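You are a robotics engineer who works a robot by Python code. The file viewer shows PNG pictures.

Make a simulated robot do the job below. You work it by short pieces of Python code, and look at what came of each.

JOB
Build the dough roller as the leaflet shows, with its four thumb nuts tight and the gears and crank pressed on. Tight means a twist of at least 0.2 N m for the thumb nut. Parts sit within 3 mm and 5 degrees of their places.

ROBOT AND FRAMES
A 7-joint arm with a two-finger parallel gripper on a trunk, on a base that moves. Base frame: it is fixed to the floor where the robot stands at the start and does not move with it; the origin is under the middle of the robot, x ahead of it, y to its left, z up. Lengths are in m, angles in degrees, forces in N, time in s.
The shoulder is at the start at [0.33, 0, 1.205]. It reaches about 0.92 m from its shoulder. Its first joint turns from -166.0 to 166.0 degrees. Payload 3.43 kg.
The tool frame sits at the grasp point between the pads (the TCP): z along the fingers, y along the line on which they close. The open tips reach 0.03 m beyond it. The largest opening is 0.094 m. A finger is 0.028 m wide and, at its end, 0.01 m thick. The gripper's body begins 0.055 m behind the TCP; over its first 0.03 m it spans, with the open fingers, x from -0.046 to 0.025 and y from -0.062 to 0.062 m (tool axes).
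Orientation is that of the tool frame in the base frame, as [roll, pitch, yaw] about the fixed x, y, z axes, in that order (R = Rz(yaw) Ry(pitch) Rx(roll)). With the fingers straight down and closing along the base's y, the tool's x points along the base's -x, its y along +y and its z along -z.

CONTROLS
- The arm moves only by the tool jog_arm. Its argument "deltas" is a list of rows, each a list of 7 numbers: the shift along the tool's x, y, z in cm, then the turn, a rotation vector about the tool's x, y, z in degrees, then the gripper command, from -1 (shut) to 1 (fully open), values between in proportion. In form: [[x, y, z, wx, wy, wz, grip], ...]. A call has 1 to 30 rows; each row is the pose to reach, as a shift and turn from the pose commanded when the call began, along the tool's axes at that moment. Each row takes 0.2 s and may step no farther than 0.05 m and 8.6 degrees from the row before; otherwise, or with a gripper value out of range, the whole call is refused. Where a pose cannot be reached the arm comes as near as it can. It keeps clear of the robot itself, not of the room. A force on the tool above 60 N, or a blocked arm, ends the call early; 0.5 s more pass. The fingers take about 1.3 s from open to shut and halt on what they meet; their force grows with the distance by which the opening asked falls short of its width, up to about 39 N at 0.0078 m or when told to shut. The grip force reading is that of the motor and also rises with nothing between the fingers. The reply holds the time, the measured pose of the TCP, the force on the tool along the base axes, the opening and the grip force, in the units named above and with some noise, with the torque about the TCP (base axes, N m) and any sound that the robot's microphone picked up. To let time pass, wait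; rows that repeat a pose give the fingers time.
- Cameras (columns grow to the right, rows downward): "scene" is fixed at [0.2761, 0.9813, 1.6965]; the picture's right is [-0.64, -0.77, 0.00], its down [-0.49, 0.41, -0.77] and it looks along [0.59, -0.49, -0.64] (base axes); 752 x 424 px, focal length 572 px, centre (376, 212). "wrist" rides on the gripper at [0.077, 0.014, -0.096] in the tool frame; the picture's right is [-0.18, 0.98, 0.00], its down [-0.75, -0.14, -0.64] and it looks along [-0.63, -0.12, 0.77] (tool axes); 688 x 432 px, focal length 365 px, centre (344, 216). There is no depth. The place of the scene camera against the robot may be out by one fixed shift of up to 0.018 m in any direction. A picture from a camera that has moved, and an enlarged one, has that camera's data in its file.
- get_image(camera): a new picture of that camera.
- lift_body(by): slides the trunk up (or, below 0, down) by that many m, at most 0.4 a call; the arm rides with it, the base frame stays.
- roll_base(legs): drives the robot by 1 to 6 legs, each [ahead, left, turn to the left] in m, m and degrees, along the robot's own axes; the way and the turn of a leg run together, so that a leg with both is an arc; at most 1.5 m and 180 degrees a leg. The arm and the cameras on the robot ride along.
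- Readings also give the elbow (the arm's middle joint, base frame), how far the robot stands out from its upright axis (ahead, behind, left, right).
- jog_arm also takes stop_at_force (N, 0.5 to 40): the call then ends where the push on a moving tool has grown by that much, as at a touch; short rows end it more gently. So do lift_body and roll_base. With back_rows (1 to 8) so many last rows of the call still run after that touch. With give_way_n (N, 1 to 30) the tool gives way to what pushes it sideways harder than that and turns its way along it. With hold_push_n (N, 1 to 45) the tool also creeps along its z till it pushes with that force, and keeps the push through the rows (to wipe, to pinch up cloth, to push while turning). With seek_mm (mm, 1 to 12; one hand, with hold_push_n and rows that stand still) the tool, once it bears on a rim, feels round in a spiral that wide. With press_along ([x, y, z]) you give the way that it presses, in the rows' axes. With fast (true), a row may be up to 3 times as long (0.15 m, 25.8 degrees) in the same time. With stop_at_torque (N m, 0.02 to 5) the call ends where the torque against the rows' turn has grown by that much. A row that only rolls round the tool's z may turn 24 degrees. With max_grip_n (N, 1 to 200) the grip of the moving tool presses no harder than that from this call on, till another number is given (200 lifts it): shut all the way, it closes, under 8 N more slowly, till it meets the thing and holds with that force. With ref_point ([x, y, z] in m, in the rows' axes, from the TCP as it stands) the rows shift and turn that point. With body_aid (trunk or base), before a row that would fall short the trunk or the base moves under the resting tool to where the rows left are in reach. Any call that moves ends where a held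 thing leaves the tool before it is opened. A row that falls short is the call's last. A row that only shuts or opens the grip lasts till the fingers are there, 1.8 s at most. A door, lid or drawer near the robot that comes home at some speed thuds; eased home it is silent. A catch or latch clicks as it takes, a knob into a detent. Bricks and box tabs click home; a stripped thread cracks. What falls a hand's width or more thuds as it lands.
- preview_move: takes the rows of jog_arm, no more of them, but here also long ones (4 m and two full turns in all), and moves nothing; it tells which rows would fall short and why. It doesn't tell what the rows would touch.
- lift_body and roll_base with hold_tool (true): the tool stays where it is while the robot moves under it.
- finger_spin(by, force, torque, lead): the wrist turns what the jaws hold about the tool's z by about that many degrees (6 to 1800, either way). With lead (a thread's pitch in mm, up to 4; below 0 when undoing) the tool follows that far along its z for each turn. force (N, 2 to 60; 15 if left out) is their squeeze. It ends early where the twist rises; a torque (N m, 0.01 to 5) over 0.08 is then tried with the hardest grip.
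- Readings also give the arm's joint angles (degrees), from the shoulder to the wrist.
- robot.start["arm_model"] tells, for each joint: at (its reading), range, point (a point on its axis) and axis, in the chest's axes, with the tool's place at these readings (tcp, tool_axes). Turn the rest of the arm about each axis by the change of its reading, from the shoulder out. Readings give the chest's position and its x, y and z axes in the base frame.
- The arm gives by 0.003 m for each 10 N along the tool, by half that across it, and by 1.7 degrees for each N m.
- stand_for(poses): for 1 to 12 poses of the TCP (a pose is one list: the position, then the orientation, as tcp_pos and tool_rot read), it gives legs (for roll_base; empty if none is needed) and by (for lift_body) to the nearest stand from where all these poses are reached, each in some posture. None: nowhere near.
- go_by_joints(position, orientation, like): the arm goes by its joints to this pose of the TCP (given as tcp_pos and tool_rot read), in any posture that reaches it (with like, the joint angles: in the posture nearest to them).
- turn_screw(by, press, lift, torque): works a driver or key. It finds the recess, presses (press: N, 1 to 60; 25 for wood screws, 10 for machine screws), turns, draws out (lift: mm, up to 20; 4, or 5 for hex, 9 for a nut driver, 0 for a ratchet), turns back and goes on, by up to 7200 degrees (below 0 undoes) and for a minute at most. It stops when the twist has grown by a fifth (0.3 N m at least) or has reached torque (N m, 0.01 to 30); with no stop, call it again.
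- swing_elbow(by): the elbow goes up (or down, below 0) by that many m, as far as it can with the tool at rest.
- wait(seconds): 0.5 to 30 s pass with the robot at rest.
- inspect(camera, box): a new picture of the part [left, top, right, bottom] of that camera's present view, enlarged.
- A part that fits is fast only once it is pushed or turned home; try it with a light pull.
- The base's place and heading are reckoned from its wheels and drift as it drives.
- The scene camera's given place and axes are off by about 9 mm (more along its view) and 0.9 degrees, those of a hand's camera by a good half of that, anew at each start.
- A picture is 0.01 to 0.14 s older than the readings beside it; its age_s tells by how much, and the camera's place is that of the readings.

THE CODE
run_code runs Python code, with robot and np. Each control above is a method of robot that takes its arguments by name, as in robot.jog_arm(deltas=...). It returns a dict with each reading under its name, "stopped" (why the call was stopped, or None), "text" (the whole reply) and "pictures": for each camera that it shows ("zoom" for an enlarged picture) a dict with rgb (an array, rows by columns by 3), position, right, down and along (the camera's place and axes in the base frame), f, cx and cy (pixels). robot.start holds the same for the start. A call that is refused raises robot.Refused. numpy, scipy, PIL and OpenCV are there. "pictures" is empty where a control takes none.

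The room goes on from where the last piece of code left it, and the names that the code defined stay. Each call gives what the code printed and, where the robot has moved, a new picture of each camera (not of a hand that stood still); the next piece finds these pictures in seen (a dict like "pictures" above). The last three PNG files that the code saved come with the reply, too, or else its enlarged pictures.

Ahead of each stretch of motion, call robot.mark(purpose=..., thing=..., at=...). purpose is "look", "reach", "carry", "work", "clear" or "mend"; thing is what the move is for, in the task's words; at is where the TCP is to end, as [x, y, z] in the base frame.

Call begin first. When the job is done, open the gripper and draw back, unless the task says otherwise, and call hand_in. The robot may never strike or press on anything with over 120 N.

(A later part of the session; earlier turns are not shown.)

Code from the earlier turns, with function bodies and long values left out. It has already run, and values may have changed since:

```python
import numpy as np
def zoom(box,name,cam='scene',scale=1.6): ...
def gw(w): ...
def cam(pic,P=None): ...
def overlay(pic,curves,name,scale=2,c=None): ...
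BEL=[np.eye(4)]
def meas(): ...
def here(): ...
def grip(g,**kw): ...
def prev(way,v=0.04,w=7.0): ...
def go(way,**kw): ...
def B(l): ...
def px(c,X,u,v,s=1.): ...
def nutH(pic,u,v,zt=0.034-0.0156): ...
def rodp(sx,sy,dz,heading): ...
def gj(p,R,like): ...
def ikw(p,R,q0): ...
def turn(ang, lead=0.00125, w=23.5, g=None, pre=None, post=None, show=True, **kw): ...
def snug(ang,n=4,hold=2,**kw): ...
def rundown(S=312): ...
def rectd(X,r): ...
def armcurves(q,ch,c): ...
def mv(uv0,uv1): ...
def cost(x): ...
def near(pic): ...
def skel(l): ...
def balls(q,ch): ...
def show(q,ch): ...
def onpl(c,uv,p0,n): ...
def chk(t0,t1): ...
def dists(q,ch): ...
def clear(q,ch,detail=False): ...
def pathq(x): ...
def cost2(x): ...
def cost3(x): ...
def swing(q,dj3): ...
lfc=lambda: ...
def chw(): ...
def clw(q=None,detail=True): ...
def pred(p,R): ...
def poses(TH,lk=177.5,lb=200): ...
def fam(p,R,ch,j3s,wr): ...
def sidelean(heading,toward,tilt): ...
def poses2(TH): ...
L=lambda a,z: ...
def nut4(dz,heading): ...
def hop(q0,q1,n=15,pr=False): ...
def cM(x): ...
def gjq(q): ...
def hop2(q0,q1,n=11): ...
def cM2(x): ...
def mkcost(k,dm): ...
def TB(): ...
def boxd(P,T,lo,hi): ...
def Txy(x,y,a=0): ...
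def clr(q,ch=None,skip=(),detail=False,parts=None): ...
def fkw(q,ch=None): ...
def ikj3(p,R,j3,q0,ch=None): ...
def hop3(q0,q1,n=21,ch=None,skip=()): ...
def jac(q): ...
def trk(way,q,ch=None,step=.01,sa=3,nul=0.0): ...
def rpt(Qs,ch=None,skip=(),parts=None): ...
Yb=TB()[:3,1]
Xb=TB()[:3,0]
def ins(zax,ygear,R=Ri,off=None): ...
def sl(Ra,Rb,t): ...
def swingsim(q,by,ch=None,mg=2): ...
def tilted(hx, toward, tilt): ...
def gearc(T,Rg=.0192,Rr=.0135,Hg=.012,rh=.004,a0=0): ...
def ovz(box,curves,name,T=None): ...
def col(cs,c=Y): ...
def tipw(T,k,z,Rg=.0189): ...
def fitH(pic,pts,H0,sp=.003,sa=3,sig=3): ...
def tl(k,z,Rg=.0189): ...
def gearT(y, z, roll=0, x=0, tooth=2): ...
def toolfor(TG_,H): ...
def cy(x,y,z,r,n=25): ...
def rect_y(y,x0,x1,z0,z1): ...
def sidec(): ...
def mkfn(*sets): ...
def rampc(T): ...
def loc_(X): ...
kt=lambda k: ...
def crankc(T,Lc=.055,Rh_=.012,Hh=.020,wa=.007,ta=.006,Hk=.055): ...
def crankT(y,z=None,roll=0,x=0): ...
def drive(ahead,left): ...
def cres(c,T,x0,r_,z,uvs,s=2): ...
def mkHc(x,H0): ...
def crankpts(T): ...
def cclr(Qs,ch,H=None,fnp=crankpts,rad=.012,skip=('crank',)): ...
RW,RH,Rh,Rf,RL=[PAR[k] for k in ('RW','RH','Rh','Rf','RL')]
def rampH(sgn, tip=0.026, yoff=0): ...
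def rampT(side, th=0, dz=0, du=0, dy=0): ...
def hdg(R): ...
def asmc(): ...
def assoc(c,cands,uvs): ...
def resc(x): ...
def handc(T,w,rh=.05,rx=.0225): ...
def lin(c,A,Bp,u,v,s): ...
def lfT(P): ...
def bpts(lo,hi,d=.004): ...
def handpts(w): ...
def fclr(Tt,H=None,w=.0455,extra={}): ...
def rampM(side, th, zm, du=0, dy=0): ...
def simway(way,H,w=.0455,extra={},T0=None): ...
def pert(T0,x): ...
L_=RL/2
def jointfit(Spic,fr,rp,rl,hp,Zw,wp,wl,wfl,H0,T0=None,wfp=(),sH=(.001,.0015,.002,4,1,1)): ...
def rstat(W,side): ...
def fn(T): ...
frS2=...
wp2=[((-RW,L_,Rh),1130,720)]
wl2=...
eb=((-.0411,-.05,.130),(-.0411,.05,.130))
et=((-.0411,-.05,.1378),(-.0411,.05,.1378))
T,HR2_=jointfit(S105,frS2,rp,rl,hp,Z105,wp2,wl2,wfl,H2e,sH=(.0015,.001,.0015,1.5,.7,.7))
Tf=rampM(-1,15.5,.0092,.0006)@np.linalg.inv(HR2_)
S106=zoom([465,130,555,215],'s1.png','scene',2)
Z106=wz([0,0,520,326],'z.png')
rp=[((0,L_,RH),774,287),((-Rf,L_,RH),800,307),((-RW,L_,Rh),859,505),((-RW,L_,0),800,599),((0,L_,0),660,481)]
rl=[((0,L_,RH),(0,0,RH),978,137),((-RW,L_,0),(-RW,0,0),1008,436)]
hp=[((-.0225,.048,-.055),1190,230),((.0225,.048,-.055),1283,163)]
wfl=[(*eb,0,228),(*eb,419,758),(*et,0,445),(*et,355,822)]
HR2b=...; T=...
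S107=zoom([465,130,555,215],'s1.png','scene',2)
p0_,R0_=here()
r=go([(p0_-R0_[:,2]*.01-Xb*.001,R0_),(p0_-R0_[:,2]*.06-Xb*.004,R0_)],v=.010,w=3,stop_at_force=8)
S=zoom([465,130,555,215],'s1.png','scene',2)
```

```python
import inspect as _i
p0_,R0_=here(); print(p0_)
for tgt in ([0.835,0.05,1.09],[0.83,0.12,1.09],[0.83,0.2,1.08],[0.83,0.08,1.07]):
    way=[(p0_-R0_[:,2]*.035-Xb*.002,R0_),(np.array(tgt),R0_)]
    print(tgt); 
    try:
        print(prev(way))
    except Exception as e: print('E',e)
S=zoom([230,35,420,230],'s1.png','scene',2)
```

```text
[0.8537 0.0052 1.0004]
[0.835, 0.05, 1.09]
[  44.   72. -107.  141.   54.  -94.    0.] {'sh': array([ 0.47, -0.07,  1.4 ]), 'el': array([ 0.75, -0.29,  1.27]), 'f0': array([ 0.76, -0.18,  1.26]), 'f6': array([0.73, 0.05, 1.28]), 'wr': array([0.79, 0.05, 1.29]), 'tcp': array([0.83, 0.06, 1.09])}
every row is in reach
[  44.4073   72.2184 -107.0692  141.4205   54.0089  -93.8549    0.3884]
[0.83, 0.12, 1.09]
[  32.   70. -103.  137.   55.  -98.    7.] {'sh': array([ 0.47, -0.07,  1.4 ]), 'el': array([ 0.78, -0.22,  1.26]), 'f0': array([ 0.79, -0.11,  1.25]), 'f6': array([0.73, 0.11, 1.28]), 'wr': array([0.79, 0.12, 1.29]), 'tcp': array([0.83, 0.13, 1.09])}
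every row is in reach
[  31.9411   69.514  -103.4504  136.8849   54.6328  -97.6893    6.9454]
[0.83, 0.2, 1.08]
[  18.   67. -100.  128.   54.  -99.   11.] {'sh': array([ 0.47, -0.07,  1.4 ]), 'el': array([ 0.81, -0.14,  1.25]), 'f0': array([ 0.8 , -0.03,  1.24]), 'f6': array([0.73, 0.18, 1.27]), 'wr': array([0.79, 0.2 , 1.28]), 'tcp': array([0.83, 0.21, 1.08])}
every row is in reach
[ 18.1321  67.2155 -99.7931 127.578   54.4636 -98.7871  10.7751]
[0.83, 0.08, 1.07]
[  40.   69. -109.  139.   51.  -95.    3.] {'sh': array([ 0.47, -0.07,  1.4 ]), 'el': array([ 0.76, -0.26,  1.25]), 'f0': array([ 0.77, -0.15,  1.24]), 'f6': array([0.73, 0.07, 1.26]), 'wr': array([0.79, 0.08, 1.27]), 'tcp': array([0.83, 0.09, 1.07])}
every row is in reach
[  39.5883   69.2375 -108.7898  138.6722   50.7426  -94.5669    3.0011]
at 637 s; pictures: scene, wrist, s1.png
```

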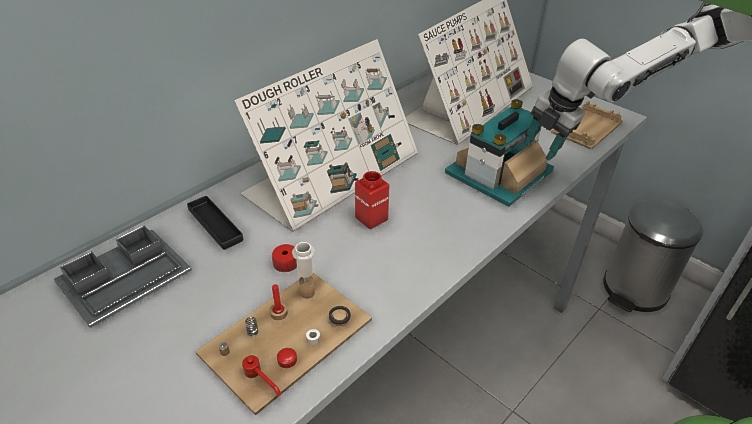

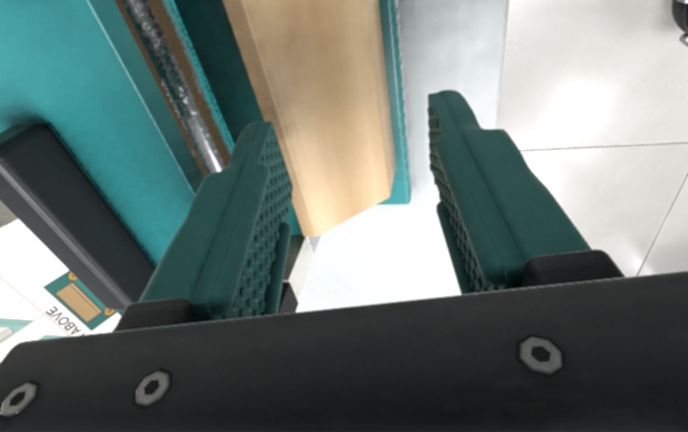

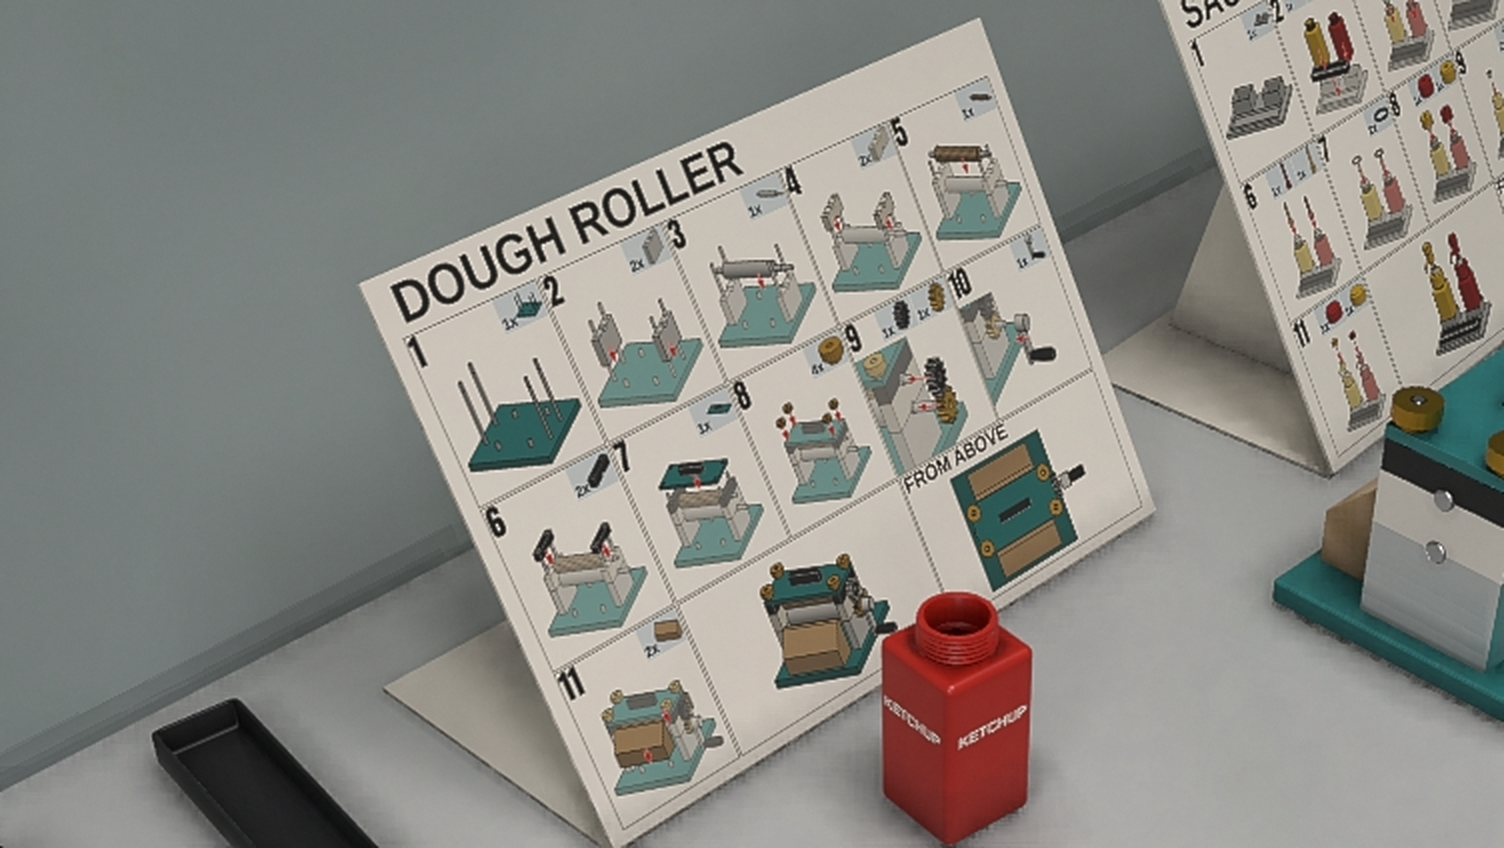

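```python
from scipy.spatial.transform import Rotation as _R
p0_,R0_=here()
Rv=_R.from_rotvec(Yb*np.radians(8)).as_matrix()@R0_
print(Rv[:,2])
way=[(p0_-R0_[:,2]*.04-Xb*.002,R0_),(np.array([0.85,-0.11,1.10]),Rv)]
print(prev(way))
try:
    print(simway(way,None,0.05)); print(simway(way,None,0.094))
except Exception as e: print('E',e)
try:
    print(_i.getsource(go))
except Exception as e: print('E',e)
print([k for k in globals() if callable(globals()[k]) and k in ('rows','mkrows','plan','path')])
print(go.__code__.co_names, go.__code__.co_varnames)
```

```text
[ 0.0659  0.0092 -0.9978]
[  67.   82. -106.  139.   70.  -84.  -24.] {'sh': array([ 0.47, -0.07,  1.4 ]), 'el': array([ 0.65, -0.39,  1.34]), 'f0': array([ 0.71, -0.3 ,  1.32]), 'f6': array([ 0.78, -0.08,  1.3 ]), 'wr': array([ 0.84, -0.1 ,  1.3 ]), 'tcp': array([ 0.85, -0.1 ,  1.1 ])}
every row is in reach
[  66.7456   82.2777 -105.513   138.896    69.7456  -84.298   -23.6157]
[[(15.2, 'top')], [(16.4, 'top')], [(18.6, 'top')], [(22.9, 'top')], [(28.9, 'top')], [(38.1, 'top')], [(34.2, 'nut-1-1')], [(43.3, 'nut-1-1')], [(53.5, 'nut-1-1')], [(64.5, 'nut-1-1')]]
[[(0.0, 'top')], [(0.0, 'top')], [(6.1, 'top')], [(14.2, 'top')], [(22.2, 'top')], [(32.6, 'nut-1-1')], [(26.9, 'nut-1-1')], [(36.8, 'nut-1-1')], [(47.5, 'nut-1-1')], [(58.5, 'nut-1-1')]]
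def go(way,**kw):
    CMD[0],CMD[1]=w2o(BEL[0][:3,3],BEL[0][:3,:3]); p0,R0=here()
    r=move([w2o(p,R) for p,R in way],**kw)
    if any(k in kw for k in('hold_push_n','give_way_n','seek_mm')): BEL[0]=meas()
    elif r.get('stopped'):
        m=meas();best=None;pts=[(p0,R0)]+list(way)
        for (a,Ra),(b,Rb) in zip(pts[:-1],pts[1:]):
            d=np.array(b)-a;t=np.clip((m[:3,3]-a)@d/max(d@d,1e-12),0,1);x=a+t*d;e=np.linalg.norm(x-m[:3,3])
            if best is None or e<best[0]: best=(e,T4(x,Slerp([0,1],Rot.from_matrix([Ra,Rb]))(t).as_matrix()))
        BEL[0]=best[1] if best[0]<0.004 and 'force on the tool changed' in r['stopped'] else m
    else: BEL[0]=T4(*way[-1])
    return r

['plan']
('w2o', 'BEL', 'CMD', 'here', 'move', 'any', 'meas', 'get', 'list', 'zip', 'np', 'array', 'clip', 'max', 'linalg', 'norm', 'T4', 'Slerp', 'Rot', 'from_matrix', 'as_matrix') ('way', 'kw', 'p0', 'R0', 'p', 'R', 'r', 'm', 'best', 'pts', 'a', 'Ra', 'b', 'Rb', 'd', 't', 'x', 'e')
at 637 s; pictures: scene, wrist
```

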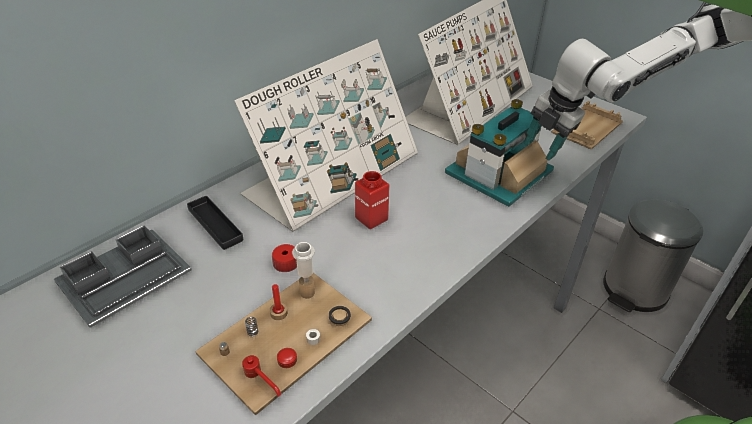

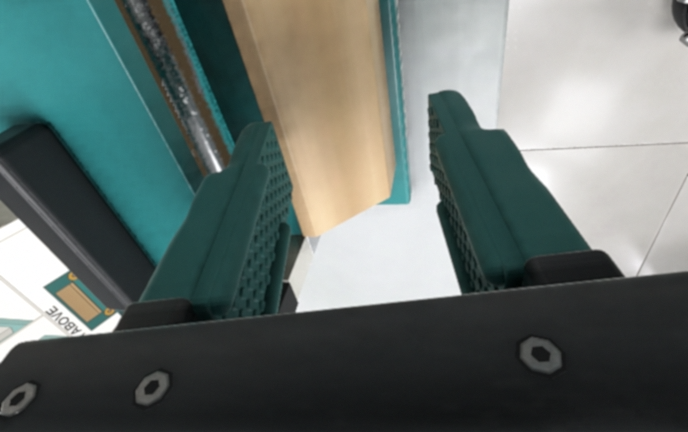

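```python
robot.mark(purpose='clear',thing='dough roller',at=[0.85,-0.11,1.10])
r=go(way,v=.022,w=4,grip=1,gstart=.4,blend=.015,hold=2)
print(r['stopped'])
S=zoom([430,80,580,215],'s1.png','scene',2)
```

```text
t 639.5 p [0.852, -0.1022, 1.0984] rot [-176.5, 0.0, -81.9] F [-0.5, -0.9, 0.0] T [-0.01, -0.02, -0.01] w 0.0941 gf 0.1 q [66.7, 82.4, -105.5, 138.4, 70.1, -84.1, -24.6] elb [0.6449, -0.3862, 1.3358]
['mean force: [-0.1, -0.4, -0.18]', "joints allow a turn about the tool's z of: [210.0, -160.0]"]
  cam-tool [ 0.8531 -0.1025  1.1   ] [-176.51    0.16  -81.81] err mm [ 2.  -2.4 -0. ] deg [0.11 0.3  0.46]
None
at 640 s; pictures: scene, wrist, s1.png
```

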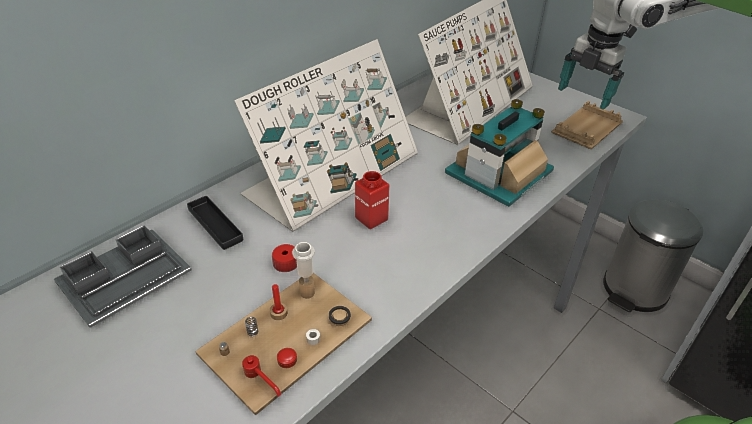

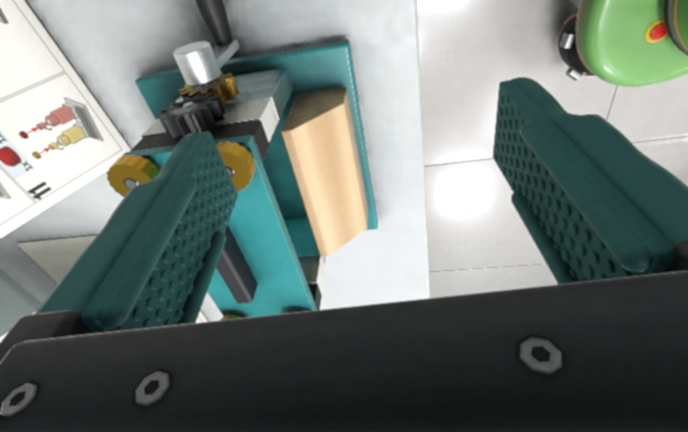

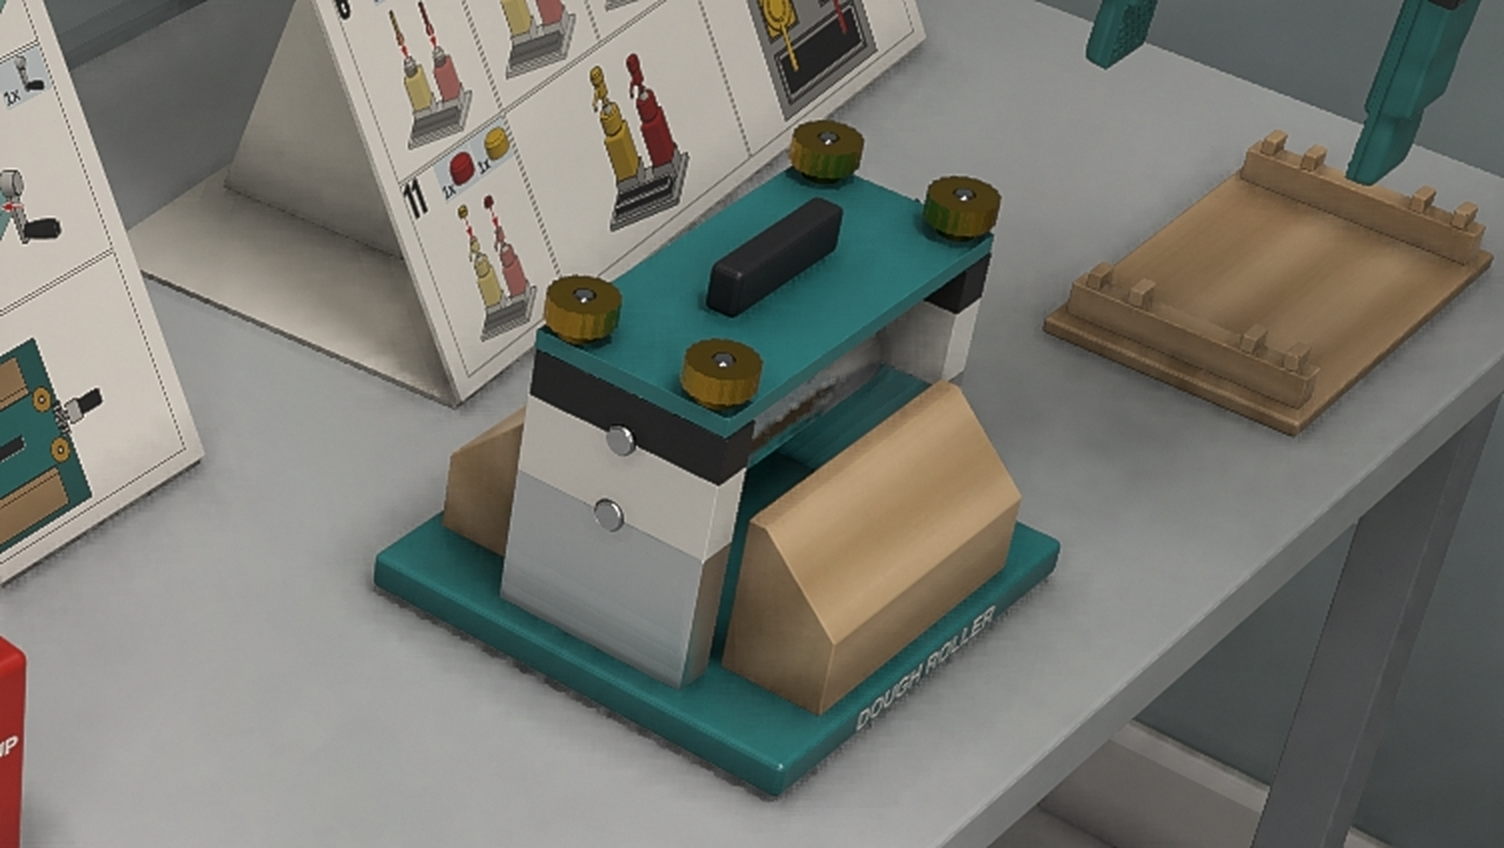

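```python
W=zoom([110,0,400,182],'w1.png','wrist',2)
S=zoom([435,90,570,215],'s1.png','scene',2)
overlay(S,col(rampc(rampT(-1,0)),(0,255,255))+col(rampc(rampT(1,0)),(255,0,255)),'o2.png',c=cam(S))
```

```text
at 640 s; pictures: w1.png, s1.png, o2.png
```

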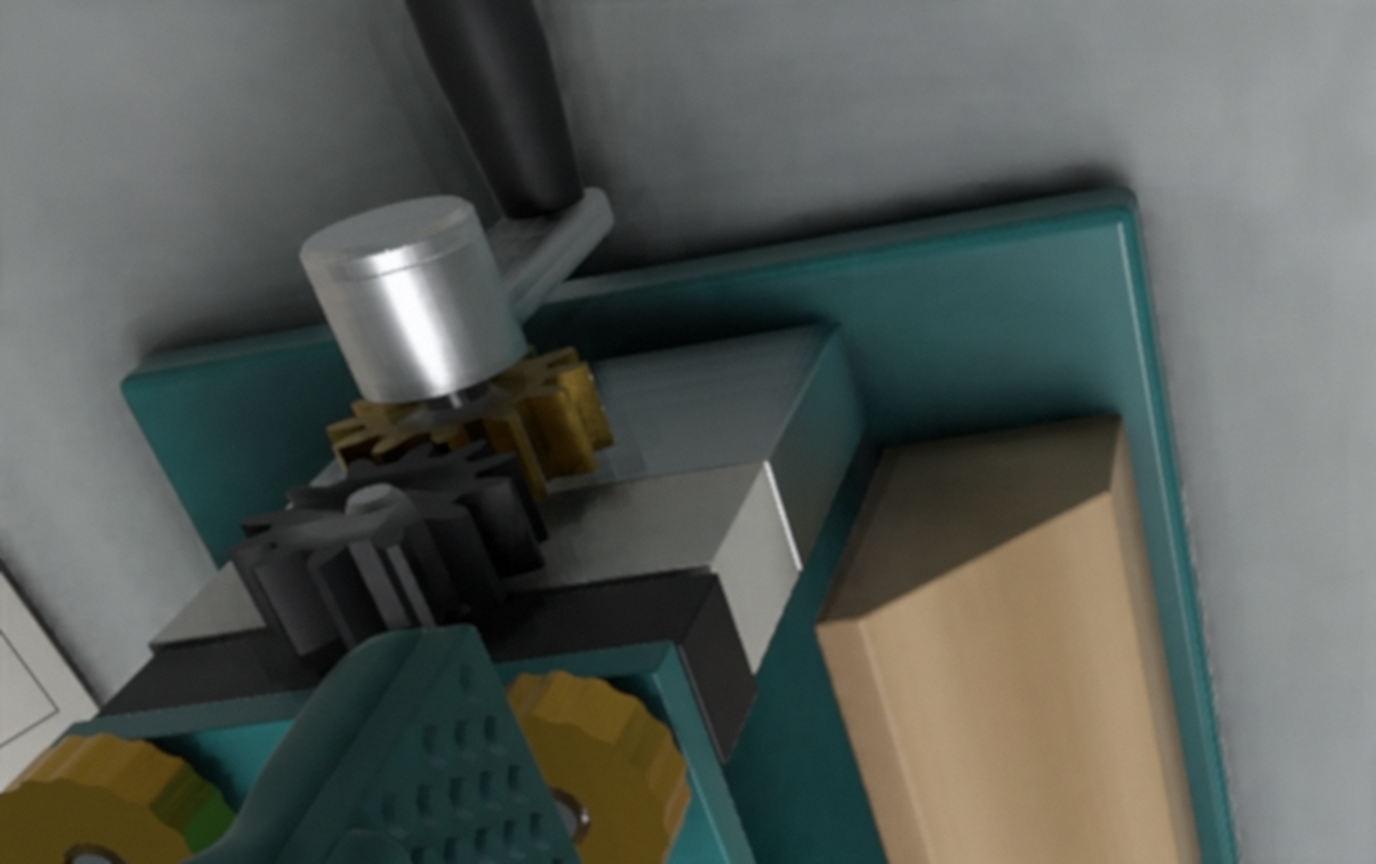

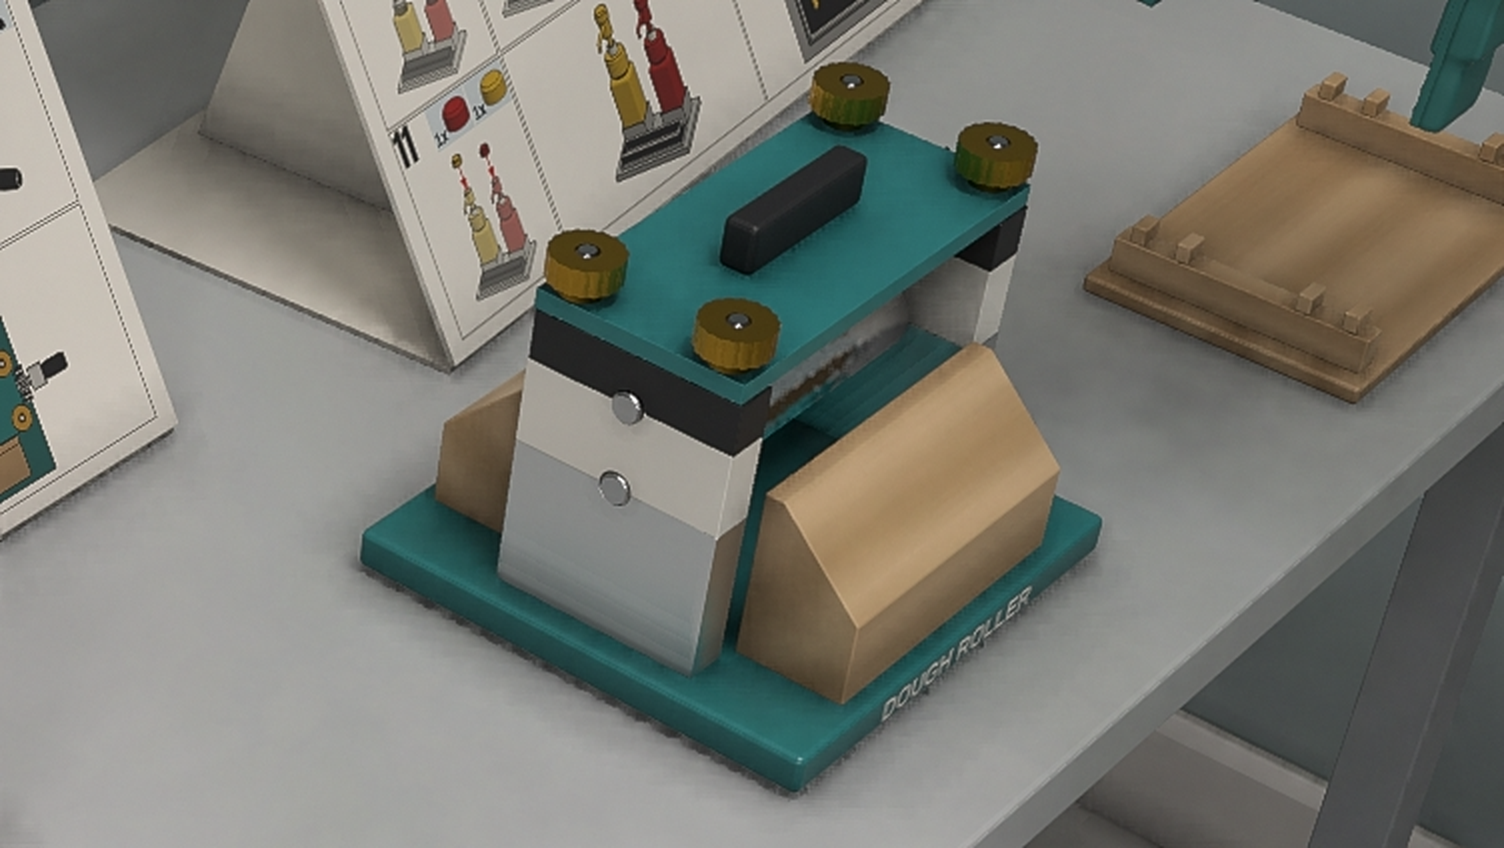

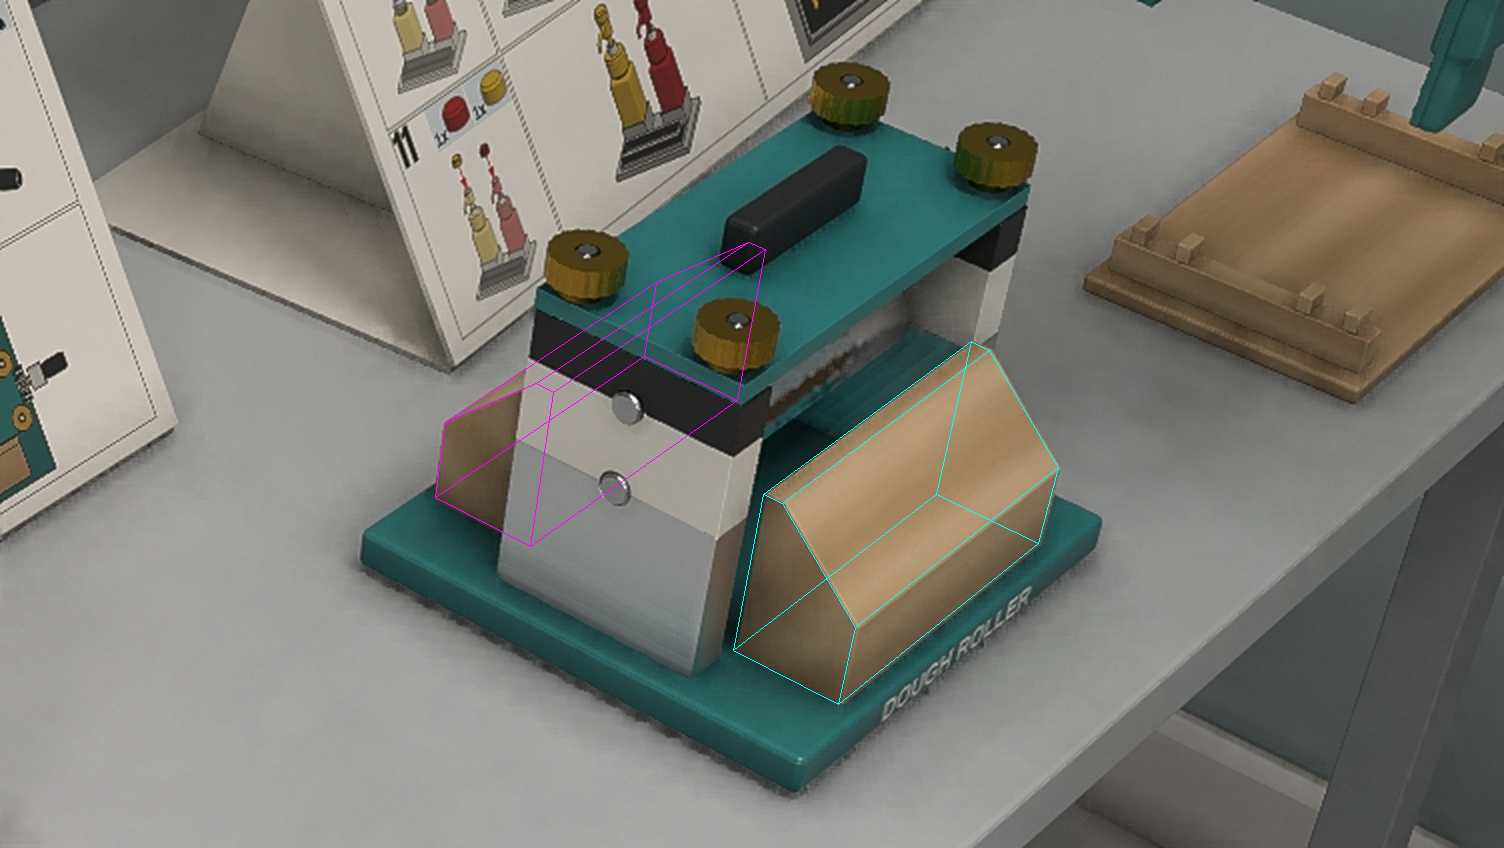

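Request:
hand_in()

```text
Handed in.
```

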